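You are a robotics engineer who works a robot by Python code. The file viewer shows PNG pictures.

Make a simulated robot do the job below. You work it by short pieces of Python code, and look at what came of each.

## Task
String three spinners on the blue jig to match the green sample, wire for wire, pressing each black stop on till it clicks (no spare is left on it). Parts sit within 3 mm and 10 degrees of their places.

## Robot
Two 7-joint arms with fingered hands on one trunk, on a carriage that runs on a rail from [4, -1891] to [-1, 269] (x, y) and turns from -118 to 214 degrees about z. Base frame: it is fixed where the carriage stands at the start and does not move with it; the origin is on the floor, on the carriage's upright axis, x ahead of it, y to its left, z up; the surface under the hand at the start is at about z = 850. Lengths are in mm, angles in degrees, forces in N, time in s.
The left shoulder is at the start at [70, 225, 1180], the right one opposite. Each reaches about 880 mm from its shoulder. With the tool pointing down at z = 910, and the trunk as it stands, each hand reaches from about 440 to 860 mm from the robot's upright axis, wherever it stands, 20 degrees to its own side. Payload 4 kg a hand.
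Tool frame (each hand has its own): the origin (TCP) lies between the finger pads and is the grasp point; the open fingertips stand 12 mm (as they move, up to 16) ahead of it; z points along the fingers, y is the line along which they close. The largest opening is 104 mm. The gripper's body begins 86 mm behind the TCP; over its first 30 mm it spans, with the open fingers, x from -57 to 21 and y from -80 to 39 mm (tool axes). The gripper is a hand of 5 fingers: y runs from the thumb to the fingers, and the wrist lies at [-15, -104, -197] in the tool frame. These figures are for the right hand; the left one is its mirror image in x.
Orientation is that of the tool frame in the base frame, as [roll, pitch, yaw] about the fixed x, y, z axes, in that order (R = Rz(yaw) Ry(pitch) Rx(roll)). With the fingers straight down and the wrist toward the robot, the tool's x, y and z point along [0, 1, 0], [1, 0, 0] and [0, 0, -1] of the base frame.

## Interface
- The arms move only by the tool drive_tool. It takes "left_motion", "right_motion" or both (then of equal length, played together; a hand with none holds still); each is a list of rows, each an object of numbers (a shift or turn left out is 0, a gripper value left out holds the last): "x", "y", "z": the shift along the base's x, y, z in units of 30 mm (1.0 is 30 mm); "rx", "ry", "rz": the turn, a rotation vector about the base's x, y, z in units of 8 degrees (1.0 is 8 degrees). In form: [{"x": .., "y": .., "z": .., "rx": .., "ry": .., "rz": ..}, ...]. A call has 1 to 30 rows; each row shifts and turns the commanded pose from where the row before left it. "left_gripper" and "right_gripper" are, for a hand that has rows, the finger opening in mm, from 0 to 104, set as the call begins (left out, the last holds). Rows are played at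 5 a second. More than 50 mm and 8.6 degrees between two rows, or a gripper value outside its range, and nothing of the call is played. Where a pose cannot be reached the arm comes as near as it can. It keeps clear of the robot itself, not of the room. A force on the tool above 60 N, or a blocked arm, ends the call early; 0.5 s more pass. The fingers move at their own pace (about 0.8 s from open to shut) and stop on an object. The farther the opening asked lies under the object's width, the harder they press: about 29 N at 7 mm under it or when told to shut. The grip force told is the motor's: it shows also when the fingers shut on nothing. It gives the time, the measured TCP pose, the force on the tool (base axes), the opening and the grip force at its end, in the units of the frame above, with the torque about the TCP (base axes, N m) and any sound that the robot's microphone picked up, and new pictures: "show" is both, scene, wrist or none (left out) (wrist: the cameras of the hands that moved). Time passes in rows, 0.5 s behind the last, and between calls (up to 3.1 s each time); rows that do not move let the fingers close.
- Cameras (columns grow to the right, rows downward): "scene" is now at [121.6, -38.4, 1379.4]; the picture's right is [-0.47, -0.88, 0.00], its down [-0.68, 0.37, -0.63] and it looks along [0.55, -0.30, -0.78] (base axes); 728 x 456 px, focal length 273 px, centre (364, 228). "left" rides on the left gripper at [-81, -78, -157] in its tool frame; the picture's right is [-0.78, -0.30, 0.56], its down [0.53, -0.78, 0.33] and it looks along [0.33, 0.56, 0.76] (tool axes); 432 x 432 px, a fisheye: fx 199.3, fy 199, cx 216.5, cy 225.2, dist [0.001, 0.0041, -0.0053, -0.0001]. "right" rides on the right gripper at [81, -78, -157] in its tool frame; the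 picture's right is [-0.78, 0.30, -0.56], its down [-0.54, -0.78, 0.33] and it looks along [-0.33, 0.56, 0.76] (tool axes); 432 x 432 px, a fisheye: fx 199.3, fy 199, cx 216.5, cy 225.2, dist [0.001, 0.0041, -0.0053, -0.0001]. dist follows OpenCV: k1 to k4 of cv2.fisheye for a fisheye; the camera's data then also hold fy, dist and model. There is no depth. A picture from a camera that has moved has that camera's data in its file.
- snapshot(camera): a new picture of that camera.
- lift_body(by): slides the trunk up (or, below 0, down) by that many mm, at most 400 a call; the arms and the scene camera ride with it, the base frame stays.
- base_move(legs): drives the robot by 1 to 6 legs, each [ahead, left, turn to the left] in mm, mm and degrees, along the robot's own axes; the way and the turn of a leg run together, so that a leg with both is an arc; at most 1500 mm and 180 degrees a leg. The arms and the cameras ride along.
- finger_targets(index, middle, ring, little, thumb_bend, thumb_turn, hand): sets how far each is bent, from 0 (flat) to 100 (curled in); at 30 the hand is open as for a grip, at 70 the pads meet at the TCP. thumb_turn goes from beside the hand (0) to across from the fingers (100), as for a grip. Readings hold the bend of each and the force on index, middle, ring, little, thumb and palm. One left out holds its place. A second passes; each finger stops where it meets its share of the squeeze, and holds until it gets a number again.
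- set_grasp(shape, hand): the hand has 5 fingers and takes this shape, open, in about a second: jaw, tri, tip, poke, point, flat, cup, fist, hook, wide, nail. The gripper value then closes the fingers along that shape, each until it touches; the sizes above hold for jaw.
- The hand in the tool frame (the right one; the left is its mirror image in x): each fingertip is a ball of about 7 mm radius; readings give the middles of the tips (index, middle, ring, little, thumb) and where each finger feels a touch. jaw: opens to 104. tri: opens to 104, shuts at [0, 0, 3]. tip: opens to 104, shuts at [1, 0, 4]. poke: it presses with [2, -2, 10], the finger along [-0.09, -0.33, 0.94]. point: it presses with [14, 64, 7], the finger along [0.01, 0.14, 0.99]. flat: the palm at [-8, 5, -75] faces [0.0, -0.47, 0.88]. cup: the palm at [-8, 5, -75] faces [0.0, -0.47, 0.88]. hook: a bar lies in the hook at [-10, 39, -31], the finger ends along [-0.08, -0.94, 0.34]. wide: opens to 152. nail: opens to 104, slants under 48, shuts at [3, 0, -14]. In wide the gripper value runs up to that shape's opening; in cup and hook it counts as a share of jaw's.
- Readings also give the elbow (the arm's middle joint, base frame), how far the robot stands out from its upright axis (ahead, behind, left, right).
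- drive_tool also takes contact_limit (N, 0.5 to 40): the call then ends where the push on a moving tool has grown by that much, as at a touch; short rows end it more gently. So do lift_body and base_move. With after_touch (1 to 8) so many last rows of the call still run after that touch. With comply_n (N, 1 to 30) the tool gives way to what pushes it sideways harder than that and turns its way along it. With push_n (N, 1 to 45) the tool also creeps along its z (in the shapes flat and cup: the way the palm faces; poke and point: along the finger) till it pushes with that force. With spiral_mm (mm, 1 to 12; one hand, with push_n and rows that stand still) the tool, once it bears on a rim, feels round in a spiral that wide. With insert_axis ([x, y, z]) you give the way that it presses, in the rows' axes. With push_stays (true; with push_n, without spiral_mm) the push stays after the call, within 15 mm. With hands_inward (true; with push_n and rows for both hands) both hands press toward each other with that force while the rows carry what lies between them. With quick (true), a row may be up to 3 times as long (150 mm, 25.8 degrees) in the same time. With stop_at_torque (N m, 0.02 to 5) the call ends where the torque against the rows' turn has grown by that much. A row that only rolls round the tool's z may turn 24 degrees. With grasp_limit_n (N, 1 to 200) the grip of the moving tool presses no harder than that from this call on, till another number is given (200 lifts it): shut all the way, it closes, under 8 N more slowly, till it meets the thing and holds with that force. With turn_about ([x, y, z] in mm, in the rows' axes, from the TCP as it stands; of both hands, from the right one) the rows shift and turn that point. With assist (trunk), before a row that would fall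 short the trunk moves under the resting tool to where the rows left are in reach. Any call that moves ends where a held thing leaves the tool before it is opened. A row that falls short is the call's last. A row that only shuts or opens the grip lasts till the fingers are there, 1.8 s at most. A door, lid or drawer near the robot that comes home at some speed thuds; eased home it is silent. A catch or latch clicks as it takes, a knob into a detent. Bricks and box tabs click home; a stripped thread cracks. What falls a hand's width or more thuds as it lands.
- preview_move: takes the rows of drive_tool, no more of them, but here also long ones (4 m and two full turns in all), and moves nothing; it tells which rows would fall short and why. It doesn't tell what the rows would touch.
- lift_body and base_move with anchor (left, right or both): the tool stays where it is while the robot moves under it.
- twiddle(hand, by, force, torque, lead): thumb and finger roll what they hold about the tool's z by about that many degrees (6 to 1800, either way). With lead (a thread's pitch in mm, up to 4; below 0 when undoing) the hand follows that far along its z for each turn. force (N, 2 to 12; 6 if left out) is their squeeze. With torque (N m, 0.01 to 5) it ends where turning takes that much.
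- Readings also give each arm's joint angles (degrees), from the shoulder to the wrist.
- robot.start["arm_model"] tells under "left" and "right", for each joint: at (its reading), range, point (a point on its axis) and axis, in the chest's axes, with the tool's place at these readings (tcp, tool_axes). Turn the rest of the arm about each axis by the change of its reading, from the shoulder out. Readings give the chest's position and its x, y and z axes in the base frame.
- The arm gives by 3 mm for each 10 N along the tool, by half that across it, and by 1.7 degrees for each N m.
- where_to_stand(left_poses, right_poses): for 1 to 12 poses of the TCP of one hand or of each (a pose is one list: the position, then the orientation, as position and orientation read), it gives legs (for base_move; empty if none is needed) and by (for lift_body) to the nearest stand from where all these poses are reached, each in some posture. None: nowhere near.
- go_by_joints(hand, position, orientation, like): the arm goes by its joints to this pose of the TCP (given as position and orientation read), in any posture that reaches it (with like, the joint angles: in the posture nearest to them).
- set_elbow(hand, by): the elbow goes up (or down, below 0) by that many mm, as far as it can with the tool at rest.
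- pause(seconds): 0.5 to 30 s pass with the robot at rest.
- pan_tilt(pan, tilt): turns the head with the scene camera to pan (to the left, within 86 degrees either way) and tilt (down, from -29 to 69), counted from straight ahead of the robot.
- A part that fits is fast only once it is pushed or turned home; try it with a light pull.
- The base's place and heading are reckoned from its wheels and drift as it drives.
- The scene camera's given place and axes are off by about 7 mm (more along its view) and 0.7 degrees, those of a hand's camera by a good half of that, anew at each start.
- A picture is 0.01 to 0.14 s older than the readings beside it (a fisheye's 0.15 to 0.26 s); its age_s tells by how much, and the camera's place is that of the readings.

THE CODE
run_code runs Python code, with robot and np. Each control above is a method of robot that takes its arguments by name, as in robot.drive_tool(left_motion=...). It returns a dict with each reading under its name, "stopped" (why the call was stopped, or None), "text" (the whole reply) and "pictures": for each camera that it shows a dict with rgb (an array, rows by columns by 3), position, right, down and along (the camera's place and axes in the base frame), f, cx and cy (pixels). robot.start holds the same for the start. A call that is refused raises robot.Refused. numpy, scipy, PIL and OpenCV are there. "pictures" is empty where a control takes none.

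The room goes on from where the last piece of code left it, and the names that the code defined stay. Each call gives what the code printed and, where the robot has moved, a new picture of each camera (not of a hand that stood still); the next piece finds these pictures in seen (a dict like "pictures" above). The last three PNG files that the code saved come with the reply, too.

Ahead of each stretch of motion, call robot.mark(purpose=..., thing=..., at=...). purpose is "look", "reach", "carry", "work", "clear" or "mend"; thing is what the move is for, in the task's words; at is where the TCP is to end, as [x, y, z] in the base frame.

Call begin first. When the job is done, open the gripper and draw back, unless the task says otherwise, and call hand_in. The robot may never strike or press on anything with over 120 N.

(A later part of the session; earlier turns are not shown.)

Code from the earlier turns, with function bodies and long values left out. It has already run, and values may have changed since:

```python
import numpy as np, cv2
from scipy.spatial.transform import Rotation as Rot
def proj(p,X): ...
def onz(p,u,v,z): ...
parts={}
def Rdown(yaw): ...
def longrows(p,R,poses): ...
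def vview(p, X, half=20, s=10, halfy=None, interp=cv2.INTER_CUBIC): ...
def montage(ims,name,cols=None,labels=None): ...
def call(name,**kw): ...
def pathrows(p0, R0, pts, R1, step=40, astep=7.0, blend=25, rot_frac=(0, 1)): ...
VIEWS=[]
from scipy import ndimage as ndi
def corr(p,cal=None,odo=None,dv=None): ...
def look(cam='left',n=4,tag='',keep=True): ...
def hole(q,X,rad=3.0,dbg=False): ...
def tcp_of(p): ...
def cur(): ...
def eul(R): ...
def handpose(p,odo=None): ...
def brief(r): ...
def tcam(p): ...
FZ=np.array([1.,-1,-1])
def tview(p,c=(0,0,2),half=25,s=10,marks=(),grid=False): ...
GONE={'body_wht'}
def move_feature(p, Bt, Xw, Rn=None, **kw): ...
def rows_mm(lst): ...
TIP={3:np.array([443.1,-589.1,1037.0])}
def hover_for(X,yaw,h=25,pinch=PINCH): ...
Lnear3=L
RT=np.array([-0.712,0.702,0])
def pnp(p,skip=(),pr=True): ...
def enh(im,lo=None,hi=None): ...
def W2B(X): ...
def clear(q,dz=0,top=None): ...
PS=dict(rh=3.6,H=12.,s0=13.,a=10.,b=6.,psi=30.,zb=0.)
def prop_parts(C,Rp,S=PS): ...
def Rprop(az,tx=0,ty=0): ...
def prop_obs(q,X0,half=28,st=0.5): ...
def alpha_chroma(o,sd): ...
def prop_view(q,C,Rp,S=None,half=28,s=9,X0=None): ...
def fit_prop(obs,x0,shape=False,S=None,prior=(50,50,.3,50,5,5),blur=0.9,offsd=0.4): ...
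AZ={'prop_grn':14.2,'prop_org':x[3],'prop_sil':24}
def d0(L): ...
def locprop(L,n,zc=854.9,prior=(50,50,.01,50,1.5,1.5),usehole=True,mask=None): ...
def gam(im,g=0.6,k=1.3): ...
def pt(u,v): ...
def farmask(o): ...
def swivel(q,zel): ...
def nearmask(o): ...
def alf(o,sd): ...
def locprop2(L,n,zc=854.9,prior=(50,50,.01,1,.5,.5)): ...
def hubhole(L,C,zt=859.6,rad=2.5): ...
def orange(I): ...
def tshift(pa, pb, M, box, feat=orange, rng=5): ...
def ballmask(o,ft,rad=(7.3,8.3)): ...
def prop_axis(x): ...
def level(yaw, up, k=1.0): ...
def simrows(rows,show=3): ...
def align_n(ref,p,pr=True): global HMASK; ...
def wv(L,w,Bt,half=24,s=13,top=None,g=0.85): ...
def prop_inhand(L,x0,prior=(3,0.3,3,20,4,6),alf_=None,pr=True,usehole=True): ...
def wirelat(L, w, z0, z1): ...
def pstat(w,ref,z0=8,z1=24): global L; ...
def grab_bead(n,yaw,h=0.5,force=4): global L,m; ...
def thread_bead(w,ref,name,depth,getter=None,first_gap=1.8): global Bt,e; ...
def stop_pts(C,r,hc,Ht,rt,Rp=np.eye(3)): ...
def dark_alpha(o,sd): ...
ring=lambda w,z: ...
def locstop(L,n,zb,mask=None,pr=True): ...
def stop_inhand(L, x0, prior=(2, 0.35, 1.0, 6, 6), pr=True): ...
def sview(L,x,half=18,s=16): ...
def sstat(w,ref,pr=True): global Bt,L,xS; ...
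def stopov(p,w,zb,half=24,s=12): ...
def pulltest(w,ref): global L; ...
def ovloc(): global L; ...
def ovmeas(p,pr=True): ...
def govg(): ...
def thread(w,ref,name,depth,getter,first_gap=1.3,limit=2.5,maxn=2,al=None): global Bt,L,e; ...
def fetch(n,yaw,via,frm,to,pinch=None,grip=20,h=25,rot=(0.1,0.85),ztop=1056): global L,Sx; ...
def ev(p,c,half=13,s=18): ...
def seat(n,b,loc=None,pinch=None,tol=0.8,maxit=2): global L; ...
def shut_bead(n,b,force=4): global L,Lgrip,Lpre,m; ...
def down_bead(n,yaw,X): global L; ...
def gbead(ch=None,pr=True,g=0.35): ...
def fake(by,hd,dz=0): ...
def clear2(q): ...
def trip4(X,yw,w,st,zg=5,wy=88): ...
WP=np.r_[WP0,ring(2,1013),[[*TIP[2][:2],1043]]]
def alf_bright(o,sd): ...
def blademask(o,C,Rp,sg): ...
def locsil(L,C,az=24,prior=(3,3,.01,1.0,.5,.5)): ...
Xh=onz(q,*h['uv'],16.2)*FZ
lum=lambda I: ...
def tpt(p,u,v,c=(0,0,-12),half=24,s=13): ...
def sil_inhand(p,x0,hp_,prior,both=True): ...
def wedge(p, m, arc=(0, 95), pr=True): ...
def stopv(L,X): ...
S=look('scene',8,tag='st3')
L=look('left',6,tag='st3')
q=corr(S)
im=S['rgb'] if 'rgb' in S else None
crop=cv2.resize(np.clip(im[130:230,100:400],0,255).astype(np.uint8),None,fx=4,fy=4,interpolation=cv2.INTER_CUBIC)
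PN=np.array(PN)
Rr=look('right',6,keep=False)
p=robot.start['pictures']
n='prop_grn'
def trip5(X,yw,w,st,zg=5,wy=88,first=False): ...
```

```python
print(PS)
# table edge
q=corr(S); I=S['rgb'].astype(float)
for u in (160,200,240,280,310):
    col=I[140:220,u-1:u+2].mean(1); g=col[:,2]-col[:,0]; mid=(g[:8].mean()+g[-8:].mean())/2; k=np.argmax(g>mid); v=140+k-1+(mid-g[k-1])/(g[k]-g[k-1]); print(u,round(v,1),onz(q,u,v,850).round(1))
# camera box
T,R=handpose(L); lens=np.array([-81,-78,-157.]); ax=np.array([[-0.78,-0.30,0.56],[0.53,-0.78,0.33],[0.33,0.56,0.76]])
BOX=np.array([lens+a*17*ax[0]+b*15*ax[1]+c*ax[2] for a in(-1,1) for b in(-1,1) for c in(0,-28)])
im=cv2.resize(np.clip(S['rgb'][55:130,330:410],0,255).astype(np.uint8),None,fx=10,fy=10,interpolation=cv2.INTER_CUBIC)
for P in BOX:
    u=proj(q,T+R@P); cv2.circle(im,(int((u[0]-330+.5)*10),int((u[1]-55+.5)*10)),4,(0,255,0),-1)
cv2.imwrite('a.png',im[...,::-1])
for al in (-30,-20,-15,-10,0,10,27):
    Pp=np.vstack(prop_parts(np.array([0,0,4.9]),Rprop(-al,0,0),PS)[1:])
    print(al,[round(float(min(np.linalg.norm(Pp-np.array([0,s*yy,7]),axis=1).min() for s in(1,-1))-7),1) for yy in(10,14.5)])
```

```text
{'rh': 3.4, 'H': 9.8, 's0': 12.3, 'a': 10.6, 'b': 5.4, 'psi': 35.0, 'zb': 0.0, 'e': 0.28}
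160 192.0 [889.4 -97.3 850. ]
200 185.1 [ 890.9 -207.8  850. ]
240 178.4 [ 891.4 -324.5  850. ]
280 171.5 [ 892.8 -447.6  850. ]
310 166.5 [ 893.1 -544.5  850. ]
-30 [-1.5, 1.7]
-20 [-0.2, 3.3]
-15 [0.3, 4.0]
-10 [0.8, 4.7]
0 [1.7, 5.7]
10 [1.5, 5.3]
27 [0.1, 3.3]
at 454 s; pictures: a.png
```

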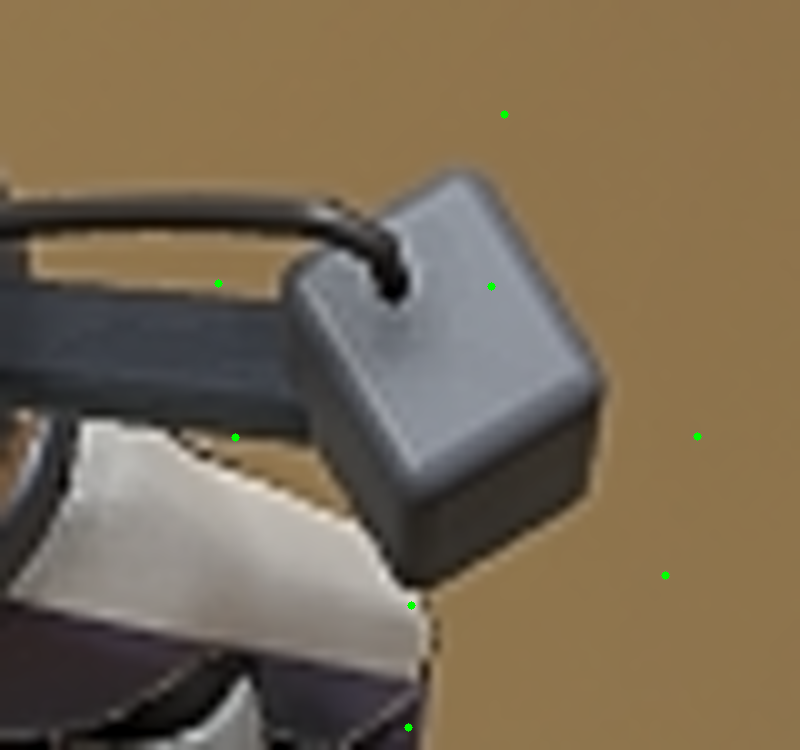

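```python
yaw=189
H=W2B(hover_for(parts[n],yaw,29,PN)); p0,R0=cur()
rows=pathrows(p0,R0,[(600,-520,1095),(725,-370,1010),H+[-3,0,50],H],Rdown(yaw),45,astep=7.5,blend=60,rot_frac=(0.0,0.9))
print(len(rows),H,robot.preview_move(left_motion=rows+rows_mm([(0,0,-31)])).get('left hand would fall short'))
robot.mark(purpose='reach',thing='green propeller',at=list(H))
r=call('set_grasp',shape='nail',hand='left')
r=call('drive_tool',left_motion=rows+rows_mm([(0,0,0)]*3),left_gripper=16); brief(r); print(clear(np.array(r['left_joint angles'])),r['left_elbow'],r['left_fingertips'])
L=look(tag='hov_pg',n=6); pnp(L); x,o=locprop(L,n)
montage([prop_view(corr(L),x[:3],Rprop(*x[3:]),half=30,s=11)],'a.png')
```

```text
23 [ 758.1 -317.9  872.4] None
t 460.2 stop None pos [758.3, -320.2, 874.8] [-180.0, 0.0, -171.2] F [-0.4, -0.4, 0.1] [-0.06, 0.01, -0.29] gap 15.9 0.0 touch None q [  87.   32. -109.   45. -102.  101.  -43.]
{'wrist': 260, 'fore': 172, 'flange': 266, 'hand': 265, 'cam': 286, 'elbow': [501.0, -256.0, 1156.0]} [504.3, -258.9, 1159.6] [[-2.9, 15.4, -13.1], [9.6, -3.7, -46.4], [24.5, -7.4, -55.2], [35.7, -7.5, -62.0], [-1.5, -15.4, -15.3]]
pnp: no landmarks
prop_grn [ 760.9 -319.6  854.9   15.   -14.6   -3.5] pinch point in tool [-0.57, 0.72, 16.8]
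at 460 s; pictures: scene, left, a.png
```

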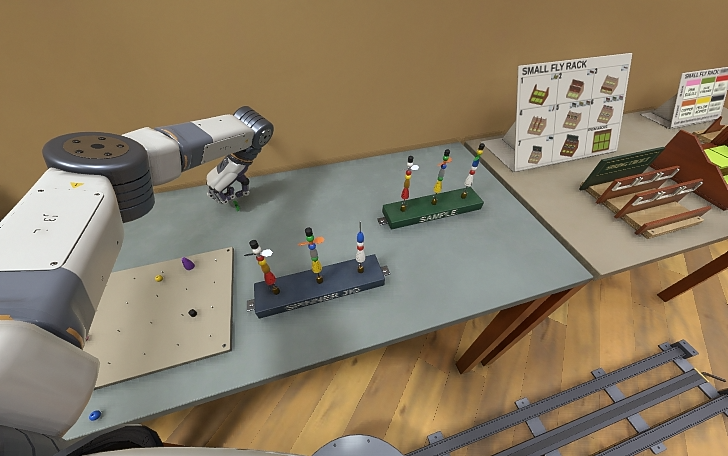

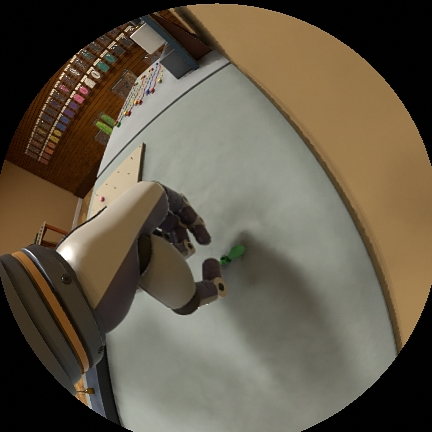

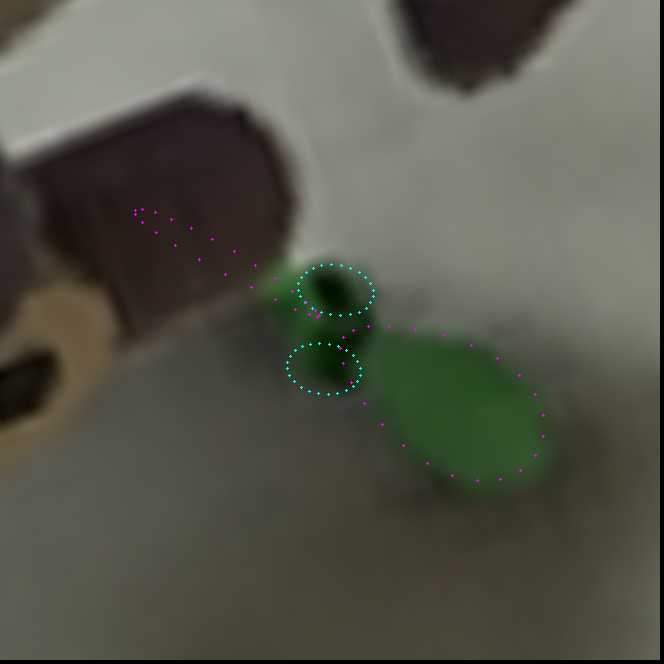

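```python
print(tcp_of(L)[0],L['dv'],handpose(L)[0])
X,b=hubhole(L,x[:3])
def gmask(o):
    I=o['I']; return ~((I[...,0]>I[...,1]+2)&(I.sum(-1)<200))
def locg(L):
    q=corr(L); C=np.r_[parts[n][:2],854.9]; o=prop_obs(q,C); o['ok']=ndi.binary_erosion(gmask(o),iterations=2,border_value=1); o['alf']=alpha_chroma
    o['hole']=hole(q,np.r_[Xh[:2],859.6],rad=2.5)['X']
    x,S_,sdv,off=fit_prop([o],[*C,AZ[n],0,0],prior=(50,50,.01,50,.3,.3),offsd=0.01); T,R=handpose(L); print(x.round(1),'in tool',(R.T@(x[:3]-T)).round(2)); return x,o
Xh=X; x,o=locg(L)
montage([gam(prop_view(corr(L),x[:3],Rprop(*x[3:]),half=30,s=11),0.7,1.3)],'a.png')
```

```text
[ 760.  -320.5  874.4] [-0.8  0.2  0.2  0.   0.   0. ] [ 760.5 -320.4  874.6]
hole [ 759.9 -318.8  859.6] in tool [0.36, 1.67, 14.99] 0.5
[ 760.6 -319.2  854.9   14.7   -0.1    0. ] in tool [-0.3  1.2 19.7]
at 460 s; pictures: a.png
```

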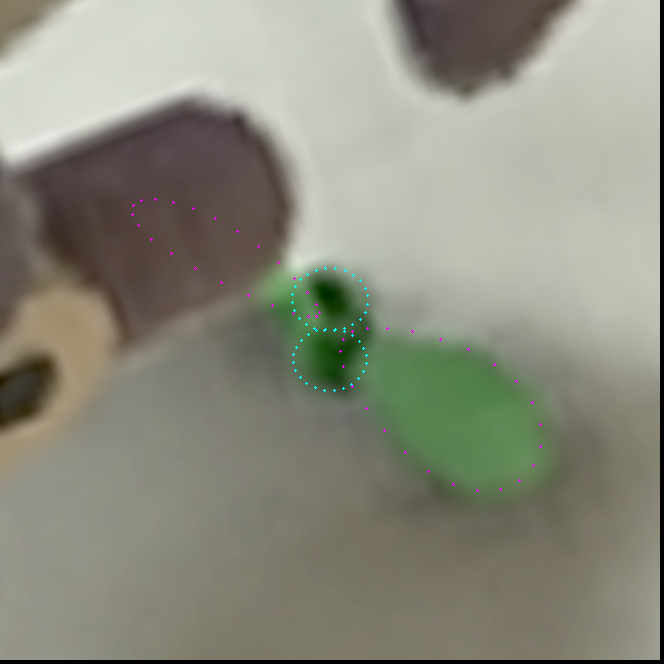

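```python
Xg=(x[:3]+np.r_[X[:2],854.9])/2
robot.mark(purpose='reach',thing='green propeller',at=list(W2B(hover_for(Xg,yaw,0,PN))))
r=move_feature(L,np.array([-2.0,0.4,-11.5]),Xg+[0,0,2.2],Rdown(yaw),step=9,contact_limit=3,still=3)
L=look(tag='at_pg',n=6); L['dv']=d0(L); print(handpose(L)[0]); Xh,b=hubhole(L,Xg); x,o=locg(L)
montage([gam(prop_view(corr(L),x[:3],Rprop(*x[3:]),half=28,s=12),0.7,1.3)],'a.png')
```

```text
shift [-2.17, 0.65, -29.0]
t 462.3 stop None pos [756.4, -318.1, 845.0] [-180.0, 0.0, -171.2] F [0.2, 0.1, 0.1] [-0.13, -0.11, 0.12] gap 15.9 0.1 touch None q [  84.   32. -109.   43. -102.   98.  -42.]
[ 757.5 -317.8  845. ]
hole [ 760.  -318.6  859.6] in tool [-2.33, -1.17, -14.61] 0.27
[ 760.1 -318.1  854.9   14.6    0.3    0.3] in tool [-2.5 -0.7 -9.9]
at 462 s; pictures: scene, left, a.png
```

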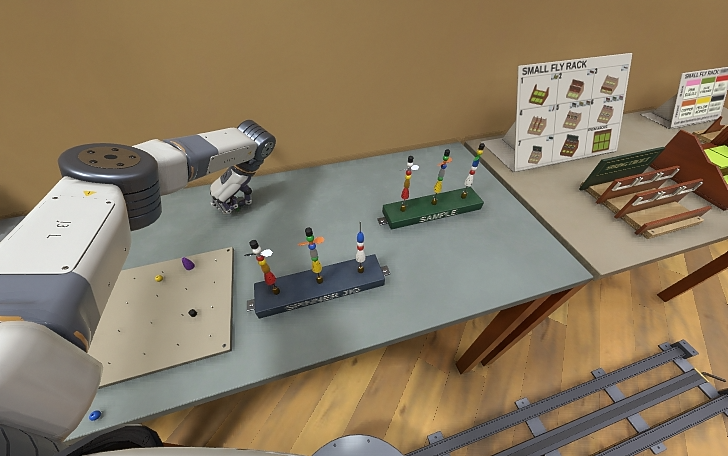

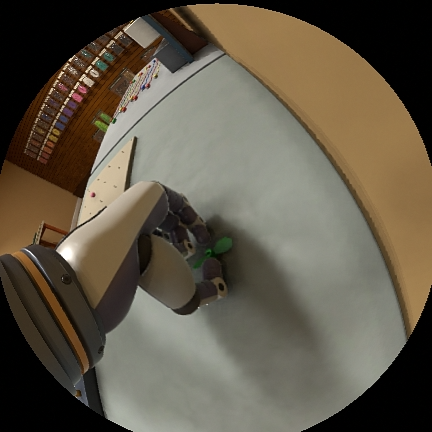

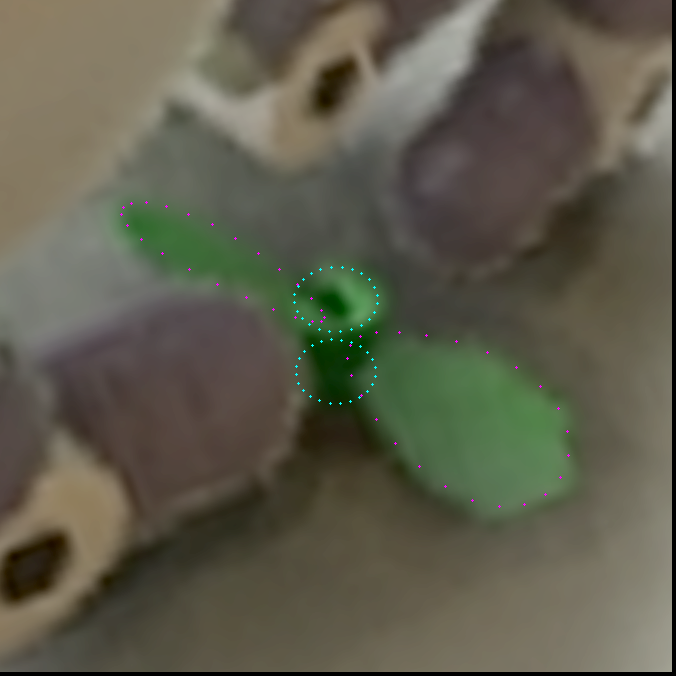

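```python
T,R=handpose(L); d=R@np.array([-0.3,-1.2,0])
r=call('drive_tool',left_motion=rows_mm([d+[0,0,-0.4]]+[(0,0,0)]*5),push_n=2); brief(r)
L=look(tag='at_pg2',n=6); L['dv']=d0(L); print(handpose(L)[0]); Xh,b=hubhole(L,Xg); x,o=locg(L); print(r['left_fingertips'])
montage([gam(prop_view(corr(L),x[:3],Rprop(*x[3:]),half=28,s=12),0.7,1.3)],'a.png')
```

```text
t 463.9 stop None pos [757.8, -318.3, 843.7] [-180.0, 0.0, -171.1] F [-0.6, 0.8, 3.3] [0.0, 0.38, 1.9] gap 16.3 0.1 touch [[-6.6, 14.0, -7.0], None, None, None, None] q [  84.   31. -109.   42. -102.   98.  -43.]
[ 758.4 -318.1  843.3]
hole [ 760.1 -317.8  859.6] in tool [-1.8, -0.03, -16.31] 0.17
[ 760.6 -317.6  854.9   15.     0.3    0.3] in tool [ -2.2   0.1 -11.6]
[[-3.1, 14.2, -14.4], [9.6, -3.7, -46.4], [24.5, -7.4, -55.2], [35.7, -7.5, -62.0], [-1.5, -15.4, -15.3]]
at 464 s; pictures: scene, a.png
```

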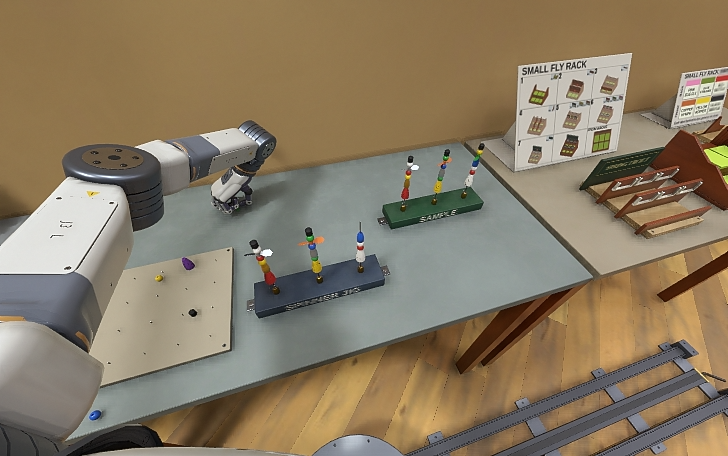

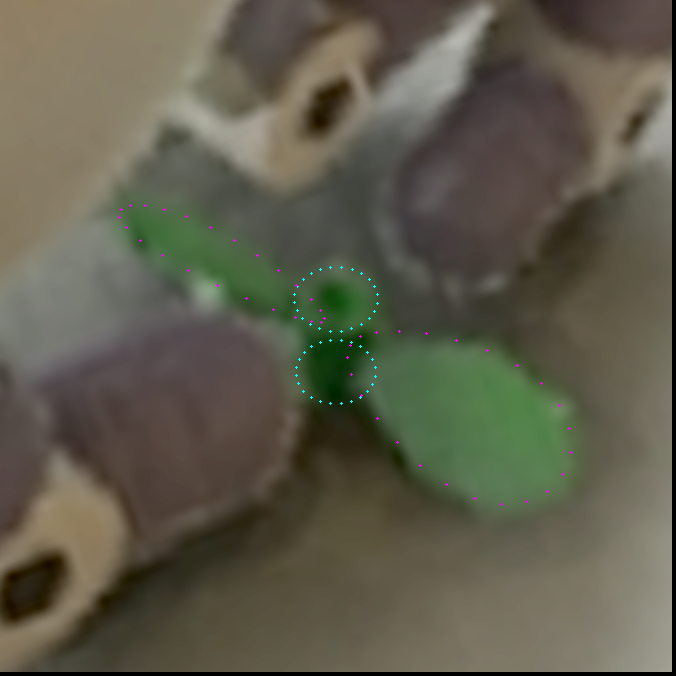

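```python
Lpre=L
r=call('drive_tool',left_motion=rows_mm([(0,0,0)]*6),left_gripper=0,grasp_limit_n=2.5,push_n=2); brief(r); print(r['left_fingertips'],r['left_finger forces'])
L=look(n=6,keep=False); L['dv']=d0(L)
T,R=handpose(Lpre); x0=np.array([-2.1,-0.1,11.6,(x[3]-188.9+180),0,0]); print(x0)
xP,o=prop_inhand(L,x0)
montage([gam(prop_view(tcam(L),xP[:3],Rprop(*xP[3:]),half=28,s=12),0.7,1.3)],'a.png')
```

```text
t 465.9 stop None pos [757.3, -318.3, 843.4] [-180.0, 0.0, -171.1] F [0.1, -0.2, 1.9] [-0.15, 0.61, 1.44] gap 4.7 2.4 touch [[-6.2, 7.8, -9.9], None, None, None, [-2.9, -4.8, -14.7]] q [  84.   31. -109.   43. -102.   98.  -43.]
[[-4.5, 6.1, -13.7], [8.0, -2.4, -52.2], [24.5, -5.8, -59.8], [36.2, -7.5, -64.9], [-2.3, -12.3, -16.1]] [3.3, 0.1, 0.0, 0.0, 1.1, 0.0]
[-2.1 -0.1 11.6  6.1  0.   0. ]
  centre [-2.83, -1.09, -13.0] az,tx,ty [-2.5 -0.6 -5.1] bottom [-2.4, -1.02, -8.12]
at 466 s; pictures: scene, left, a.png
```

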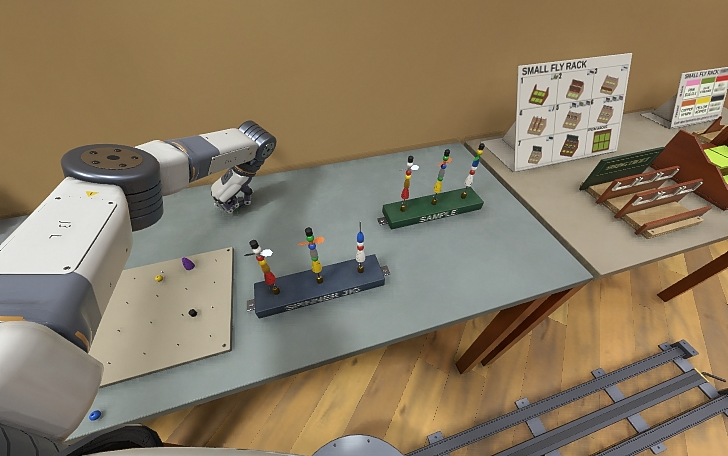

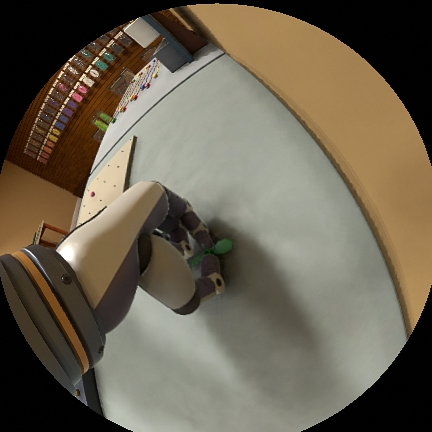

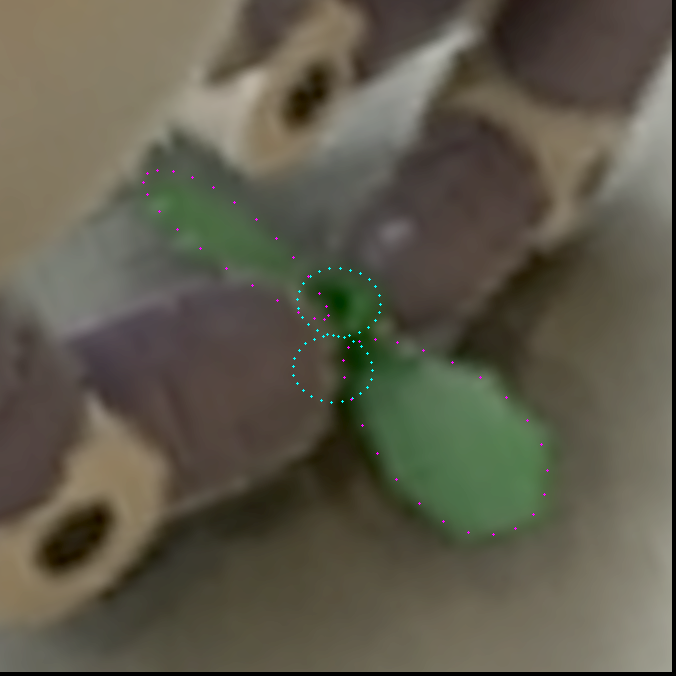

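```python
robot.mark(purpose='carry',thing='green propeller to wire 3',at=list(W2B(TIP[3]+[0,0,4])))
r=call('drive_tool',left_motion=rows_mm([(0,0,2),(0,0,4),(0,0,6),(0,0,0),(0,0,0),(0,0,0)])); brief(r); print(r['left_fingertips'],r['left_finger forces'])
L=look(n=8,keep=False); L['dv']=d0(L)
xP,o=prop_inhand(L,np.array([-2.5,1.8,11.6,-2.5,0,0]),prior=(3,1.0,1.0,20,4,6))
montage([gam(prop_view(tcam(L),xP[:3],Rprop(*xP[3:]),half=28,s=12),0.7,1.3)],'a.png')
```

```text
t 467.2 stop None pos [757.7, -318.8, 852.6] [-179.9, 0.0, -171.2] F [0.4, -0.6, 0.7] [-0.15, -0.06, -0.1] gap 2.8 2.2 touch [[-3.6, 1.8, -14.4], None, None, None, [-2.9, -4.9, -15.1]] q [  85.   32. -109.   44. -102.   99.  -43.]
[[-4.2, 7.3, -12.5], [8.2, -3.8, -51.9], [24.5, -5.8, -59.8], [36.2, -7.5, -64.9], [-1.7, -11.6, -14.9]] [1.6, 0.0, 0.0, 0.0, 1.7, 0.0]
  centre [-4.66, -3.3, -15.19] az,tx,ty [-4.7  7.7 -1.8] bottom [-4.46, -3.95, -10.34]
at 467 s; pictures: scene, left, a.png
```

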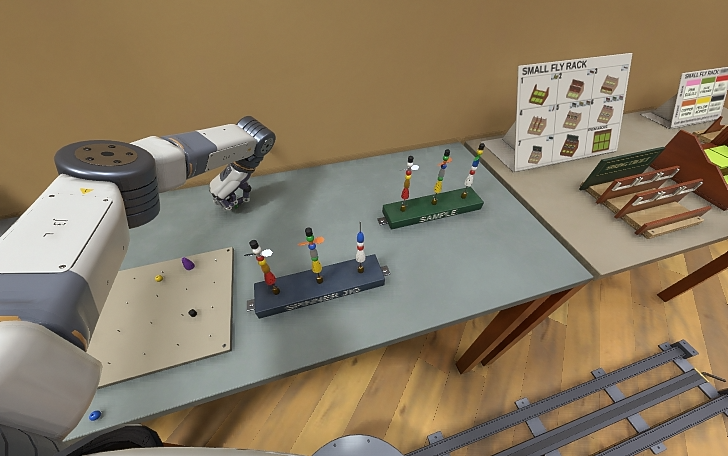

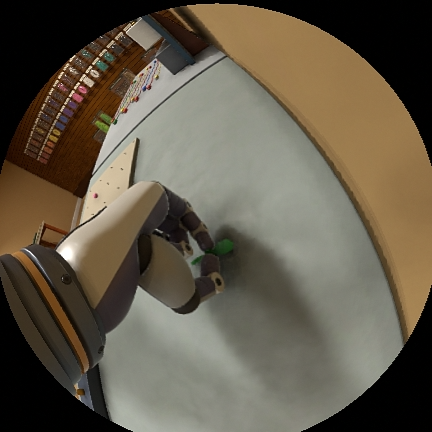

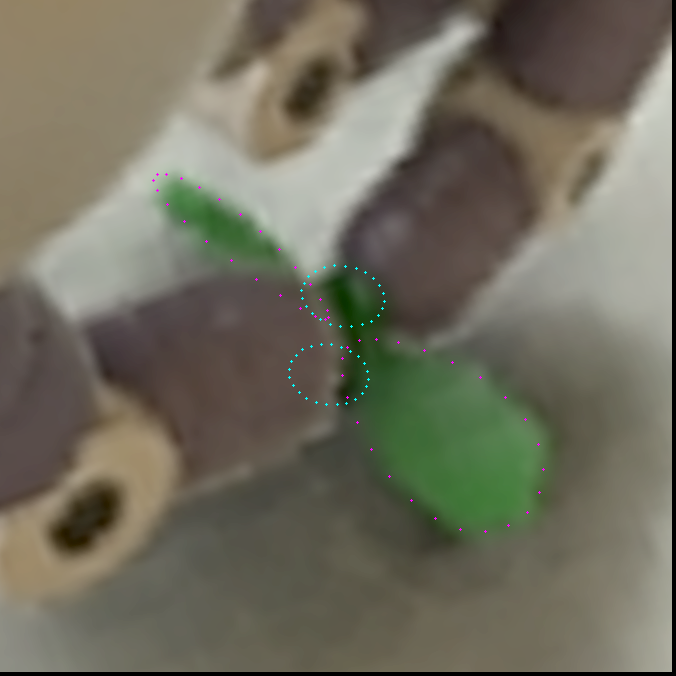

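```python
xP,o=prop_inhand(L,np.array([-2.5,1.7,11.6,-4,0,0]),prior=(3,0.08,3.0,20,4,6))
Rp=Rprop(*xP[3:]); Bt=(xP[:3]-Rp[:,2]*4.9)*FZ; GONE.add(n); Rn=level(88,prop_axis(xP),0.7); print(eul(Rn))
p0,R0=cur(); H=W2B(TIP[3]+[0,0,11]-Rn@Bt)
pts=[p0+[-4,0,70],(715,-385,1030),(560,-540,1085),H+[12,4,24],H]
rows=pathrows(p0,R0,pts,Rn,36,blend=50,rot_frac=(0.05,0.85)); print(len(rows),H)
s=robot.preview_move(left_motion=rows).get('left hand would fall short'); print(s); simrows(rows,show=6)
assert not s and len(rows)<=27
r=call('drive_tool',left_motion=rows+rows_mm([(0,0,0)]*3)); brief(r); print(r['left_fingertips'],r['left_finger forces'])
L=look(n=8,keep=False); L['dv']=d0(L); align_n(Lnear3,L)
xP,o=prop_inhand(L,np.r_[-2.5,1.7,11.6,xP[3:]],prior=(3,0.08,3.0,20,4,6)); Rp=Rprop(*xP[3:]); Bt=(xP[:3]-Rp[:,2]*4.9)*FZ
T,R=handpose(L); print('hole-tip',(T+R@Bt-TIP[3]).round(2),'axis',(R@prop_axis(xP)).round(3),wirelat(L,3,6,22))
montage([gam(prop_view(tcam(L),xP[:3],Rprop(*xP[3:]),half=28,s=12),0.8,1.15),wv(L,3,Bt)],'a.png')
```

```text
centre [-3.19, -1.77, -12.62] az,tx,ty [-3.8  7.5 -3.5] bottom [-2.85, -2.39, -7.77]
[174.9   2.8  87.9]
20 [ 443.3 -586.1 1040.3]
None
[ 756. -319.  866.] [-180.   -0. -171.] {'wrist': 256, 'fore': 170, 'flange': 263, 'hand': 263, 'cam': 284} [501.0, -255.0, 1153.0]
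[ 714. -382. 1018.] [179.   2. 153.] {'wrist': 225, 'fore': 209, 'flange': 212, 'hand': 176, 'cam': 237} [486.0, -192.0, 1245.0]
[ 596. -504. 1072.] [176.   3. 112.] {'wrist': 172, 'fore': 185, 'flange': 133, 'hand': 73, 'cam': 172} [479.0, -204.0, 1283.0]
[ 449. -584. 1052.] [175.   3.  88.] {'wrist': 188, 'fore': 185, 'flange': 101, 'hand': 35, 'cam': 163} [482.0, -280.0, 1296.0]
[ 443. -586. 1040.] [175.   3.  88.] {'wrist': 183, 'fore': 177, 'flange': 92, 'hand': 23, 'cam': 155} [484.0, -288.0, 1291.0]
min {'wrist': 172, 'fore': 170, 'flange': 92, 'hand': 23, 'cam': 155} [ 112.   26. -101.  128. -112.   99.  -56.]
t 471.9 stop None pos [441.9, -584.4, 1040.3] [175.0, 2.8, 87.7] F [1.0, -0.3, -1.0] [-0.06, 0.08, -0.08] gap 3.1 2.6 touch [[-4.0, 1.3, -14.1], None, None, None, [-3.2, -5.5, -14.3]] q [ 111.   26. -101.  128. -112.   99.  -56.]
[[-3.9, 5.7, -13.8], [8.2, -3.8, -51.9], [24.5, -5.8, -59.8], [36.2, -7.5, -64.9], [-1.7, -11.6, -14.9]] [2.3, 0.1, 0.0, 0.0, 2.2, 0.1]
align 17199 cc 0.65 [-1.95  1.54  1.35 -0.12  0.05 -0.03] sd [0.1  0.1  0.08 0.02 0.02 0.01]
  centre [-1.2, -1.74, -11.11] az,tx,ty [-0.  26.8 -6.9] bottom [-0.67, -3.96, -6.77]
hole-tip [-3.1  4.6 10.4] axis [ 0.4 -0.1  0.9] (0.24208947504371336, array([ 0.6, -0.8,  0. ]))
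at 472 s; pictures: scene, left, a.png
```

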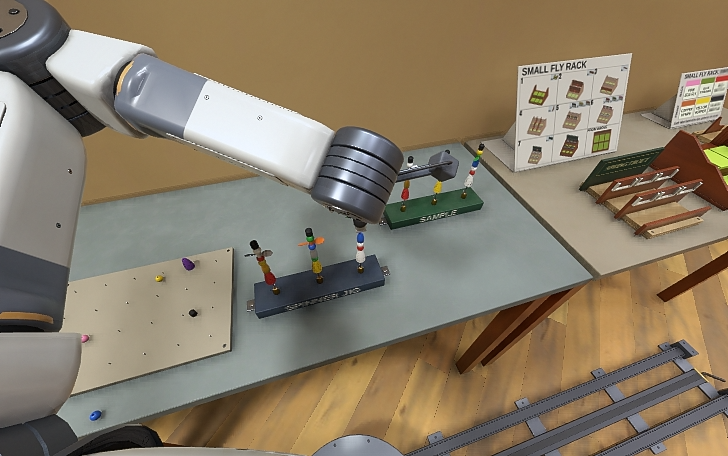

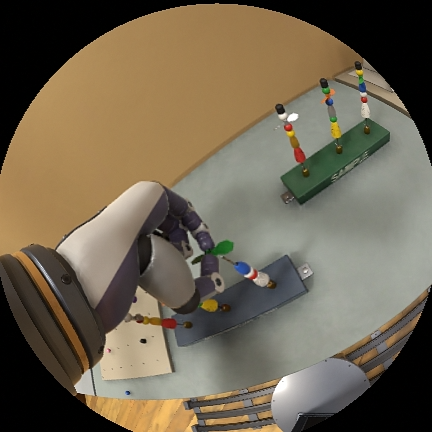

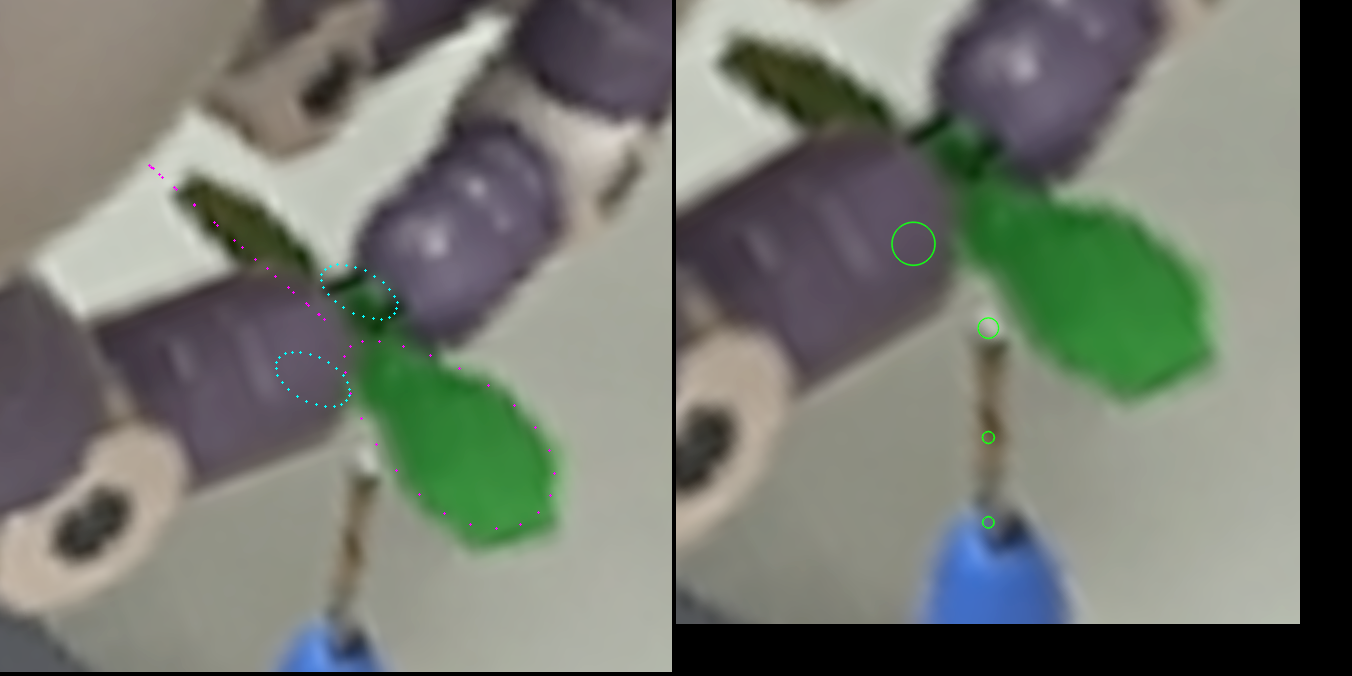

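```python
def alf_blue(o,sd):
    I=o['I']; B=I[...,2]; pur=ndi.binary_dilation((I[...,2]>I[...,1]+3),iterations=2); al=np.zeros(B.shape); G=o['G']
    for k in (G[...,0]<0,G[...,0]>=0):
        bg=np.median(B[k&(sd>2)&(sd<4.5)&~pur]); fg=np.percentile(B[k&(sd<0)&~pur],25); al[k]=np.clip((bg-B[k])/(bg-fg),0,1)
    return al
def grn_inhand(L,x0,prior,hp_=None,blur=0.6):
    q=tcam(L); x0=np.array(x0,float); o=prop_obs(q,x0[:3]); I=o['I']; pur=ndi.binary_dilation((I[...,2]>I[...,1]+3),iterations=2); Rp=Rprop(*x0[3:])
    o['ok']=~pur&(blademask(o,x0[:3],Rp,-1)|blademask(o,x0[:3],Rp,1)); o['alf']=alf_blue
    if hp_ is not None: o['hole']=hp_
    x,S_,sdv,off=fit_prop([o],x0,prior=prior,offsd=0.01,blur=blur); Rp=Rprop(*x[3:])
    print('  centre',(x[:3]*FZ).round(2).tolist(),'az,tx,ty',x[3:].round(1),'bottom',((x[:3]-Rp[:,2]*4.9)*FZ).round(2).tolist(),sdv.round(1)); return x,o
L=look(n=12,keep=False); L['dv']=d0(L); align_n(Lnear3,L)
xP,o=grn_inhand(L,[-3.2,2.0,12.3,-4,7,-3],(3,0.08,3,20,10,10))
q=tcam(L); X0=np.array([-3,2,12.])
V=vview(q,X0,12,28)
montage([gam(prop_view(q,xP[:3],Rprop(*xP[3:]),half=28,s=12),0.8,1.15),gam(V,0.6,1.5),gam(prop_view(q,xP[:3],Rprop(*xP[3:]),half=12,s=28,X0=X0),0.6,1.5)],'a.png')
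```

```text
align 17199 cc 0.65 [-1.95  1.55  1.35 -0.12  0.05 -0.03] sd [0.1  0.1  0.08 0.02 0.02 0.01]
  centre [-3.98, -2.0, -12.77] az,tx,ty [-7.9  3.4  0.2] bottom [-3.96, -2.3, -7.88] [0.1 0.1 0.2 0.4 1.2 0.7]
at 472 s; pictures: none, as the robot has not moved
```

View a.png

```text
The path a.png is not an absolute path, it should start with `/`. Maybe you meant /a.png?
```

```python
import os; print(os.getcwd())
montage([gam(prop_view(q,xP[:3],Rprop(*xP[3:]),half=28,s=12),0.8,1.15),gam(V,0.6,1.5),gam(prop_view(q,xP[:3],Rprop(*xP[3:]),half=12,s=28,X0=X0),0.6,1.5)],'d.png')
```

```text
/workdir/runs/start0
at 472 s; pictures: none, as the robot has not moved
```

View /workdir/runs/start0/d.png

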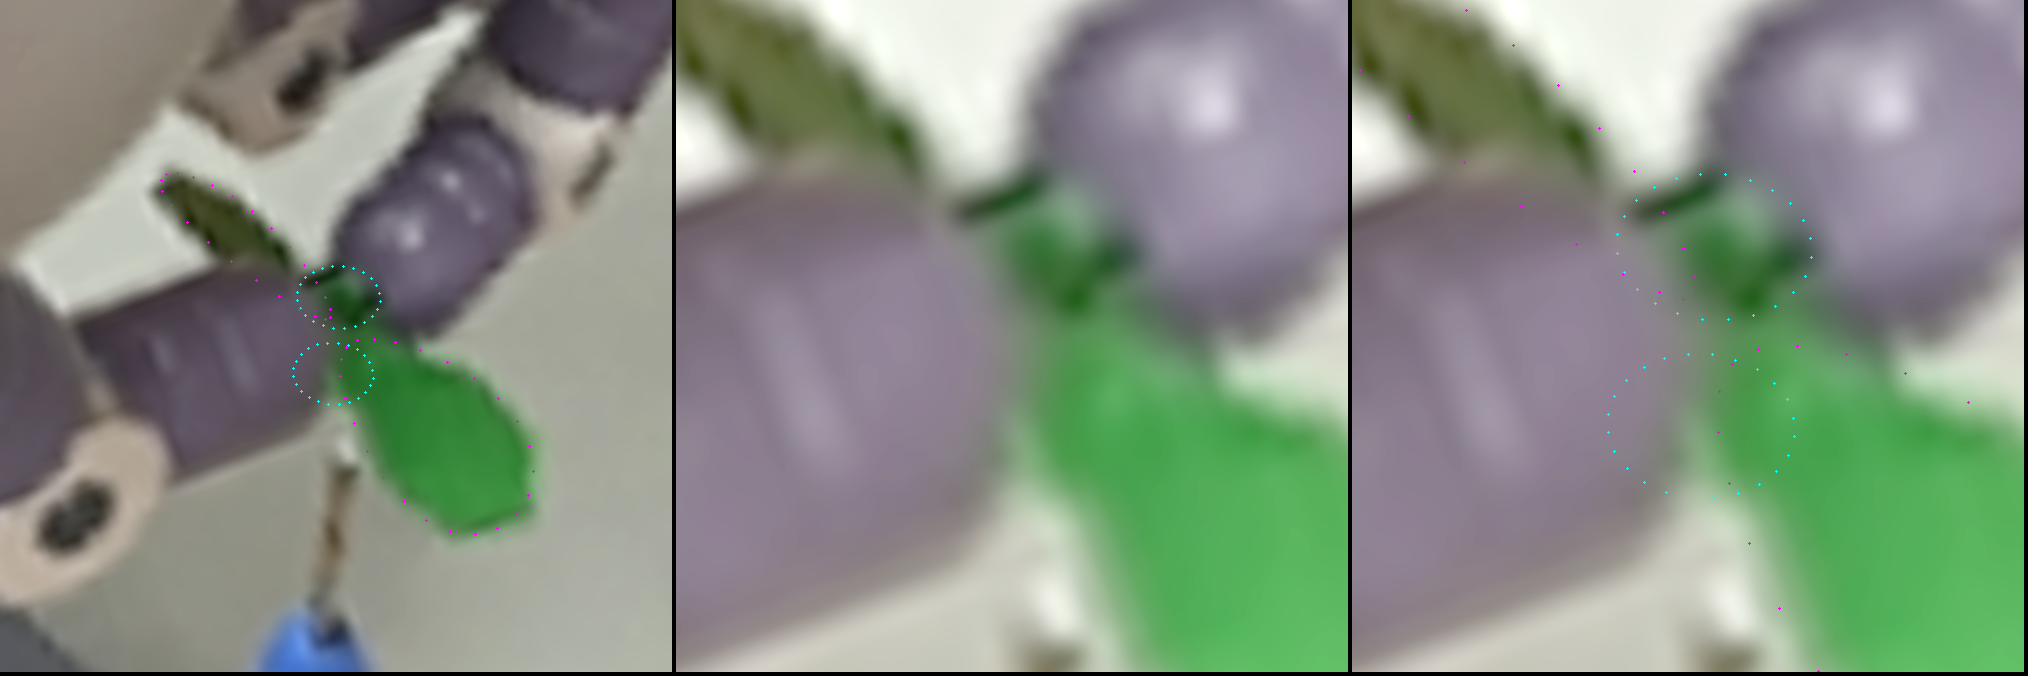

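```python
Rp=Rprop(*xP[3:]); Bt=(xP[:3]-Rp[:,2]*4.9)*FZ+0.2*RT; T,R=handpose(L); print(Bt,'hole-tip',(T+R@Bt-TIP[3]).round(2),'axis',np.degrees(R@prop_axis(xP))[:2])
wl,r_=wirelat(L,3,6,22); print(wl); Lw=L; BtP=Bt.copy()
FEAT=lambda I:I[...,2]
r=move_feature(L,Bt,TIP[3]+wl*r_+[0,0,2.3],None,step=12,still=3)
e=pstat(3,Lnear3)
```

```text
[-4.1 -2.2 -7.9] hole-tip [-1.6  1.2 11.9] axis [-1.3  2.7]
0.23460515343218957
shift [1.69, -1.36, -9.58]
t 472.8 stop None pos [444.2, -585.3, 1031.3] [175.0, 2.8, 87.7] F [0.2, 0.2, -0.3] [0.17, -0.02, -0.02] gap 3.8 2.0 touch [[-4.3, 1.4, -13.2], None, None, None, [-2.9, -4.4, -14.9]] q [ 110.   26. -102.  128. -113.   98.  -55.]
wire lat 0.53 blade shifts [ 1.1 -0.7] [-0.1  0.2] hole-tip [0.52, 0.31, 2.59]
at 473 s; pictures: scene, left, a.png
```

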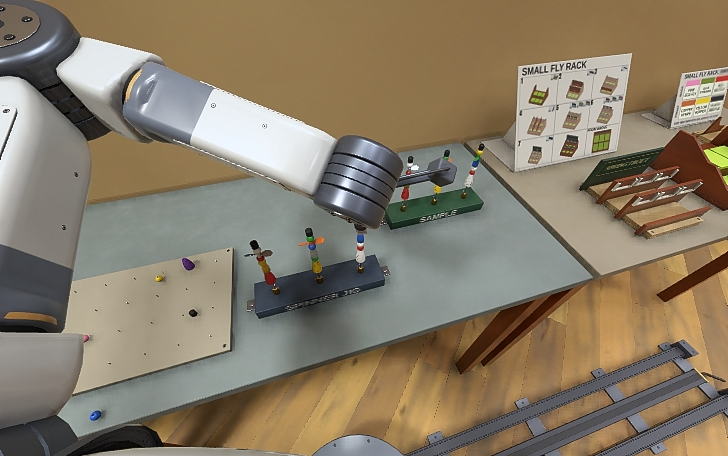

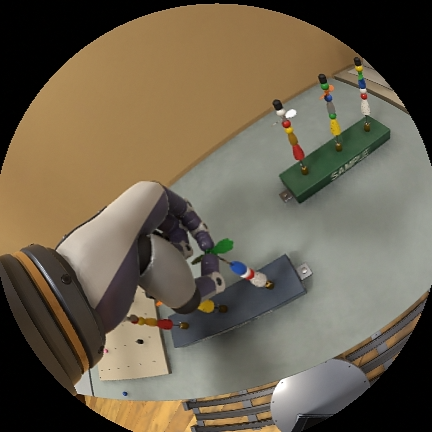

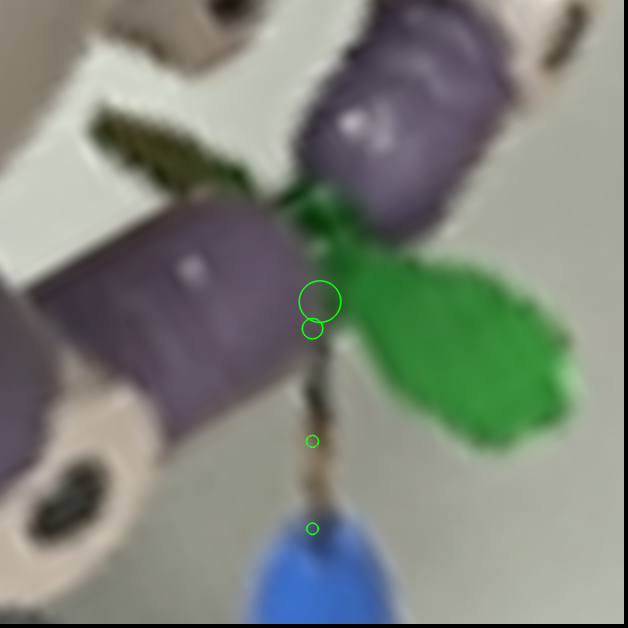

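```python
L=look(n=12,keep=False); L['dv']=d0(L); align_n(Lnear3,L)
xP2,o=grn_inhand(L,np.r_[xP[0],2.0,xP[2:]],(3,0.08,3,20,10,10)); Rp=Rprop(*xP2[3:]); Bt=(xP2[:3]-Rp[:,2]*4.9)*FZ+0.2*RT
wl,r_=wirelat(L,3,8,24); T,R=handpose(L); print(wl,Bt,'hole-tip',(T+R@Bt-TIP[3]-wl*r_).round(2))
q=tcam(L); montage([gam(prop_view(q,xP2[:3],Rp,half=28,s=12),0.8,1.15),gam(prop_view(q,xP2[:3],Rp,half=12,s=28,X0=X0),0.6,1.5)],'a.png')
```

```text
align 16989 cc 0.71 [-0.1   0.5   0.53 -0.14  0.07 -0.15] sd [0.09 0.09 0.07 0.02 0.02 0.01]
  centre [-4.56, -2.0, -13.62] az,tx,ty [-5.3  4.5  0.8] bottom [-4.59, -2.39, -8.73] [0.2 0.1 0.2 0.5 1.1 0.7]
0.5343191898438735 [-4.7 -2.2 -8.7] hole-tip [ 0.3 -0.3  3.5]
at 473 s; pictures: a.png
```

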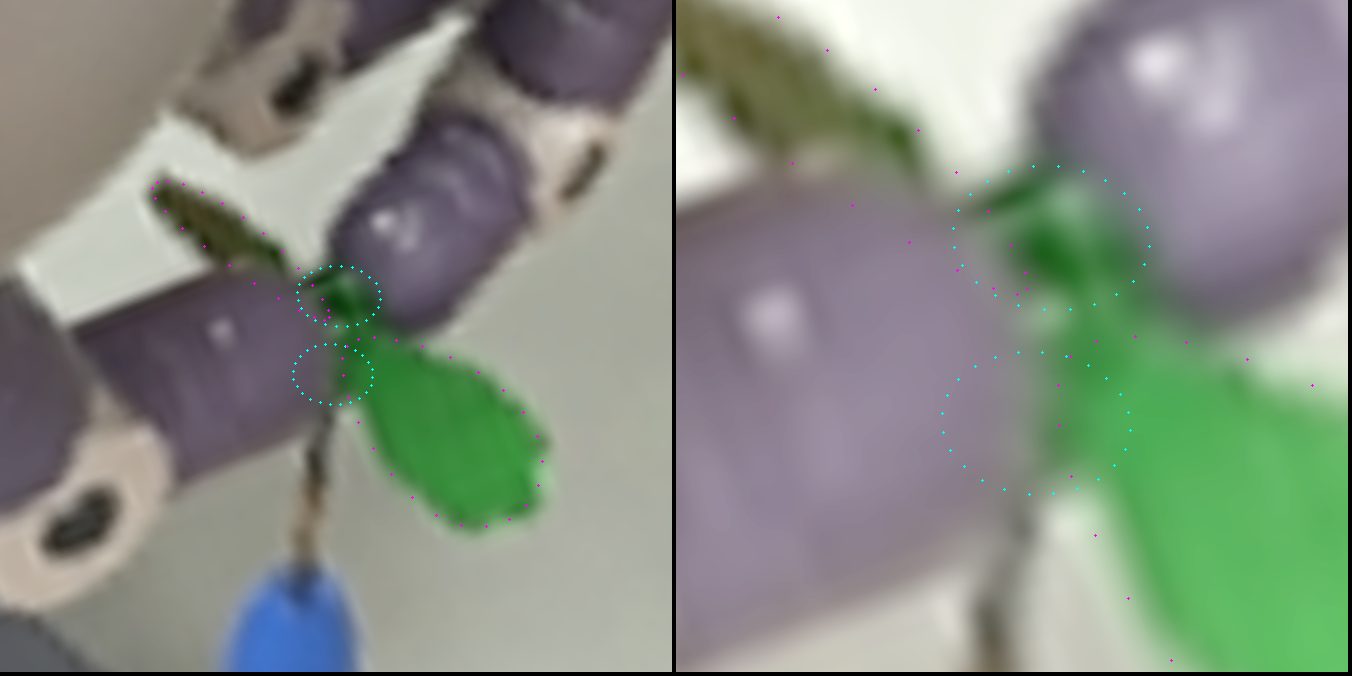

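```python
BtP=(BtP+Bt)/2; Lw=L; xP=xP2
robot.mark(purpose='work',thing='thread green propeller on wire 3',at=list(W2B(TIP[3]+[0,0,BtP[2]-22])))
r=call('drive_tool',left_motion=rows_mm([(-0.3,0,-1.0),(0,0,-1.0)]+[(0,0,-0.8)]*6+[(0,0,0)]*2),contact_limit=2.5); brief(r)
e=pstat(3,Lnear3,12,24)
montage([enh(tview(Lw,c=(-2,-2,-10),half=26,s=13),4,220),enh(tview(L,c=(-2,-2,-10),half=26,s=13),4,220)],'b.png')
```

```text
t 475.0 stop None pos [442.6, -587.2, 1026.0] [175.2, 2.9, 87.8] F [0.2, -0.1, 0.7] [0.52, 0.23, -0.25] gap 3.7 2.4 touch [[-3.9, 2.0, -14.2], None, None, None, [-3.1, -4.4, -14.7]] q [ 110.   25. -102.  128. -114.   98.  -54.]
wire lat 0.68 blade shifts [-0.2  0.7] [ 0.  -1.1] hole-tip [-0.82, -1.08, -3.52]
at 475 s; pictures: scene, left, a.png, b.png
```

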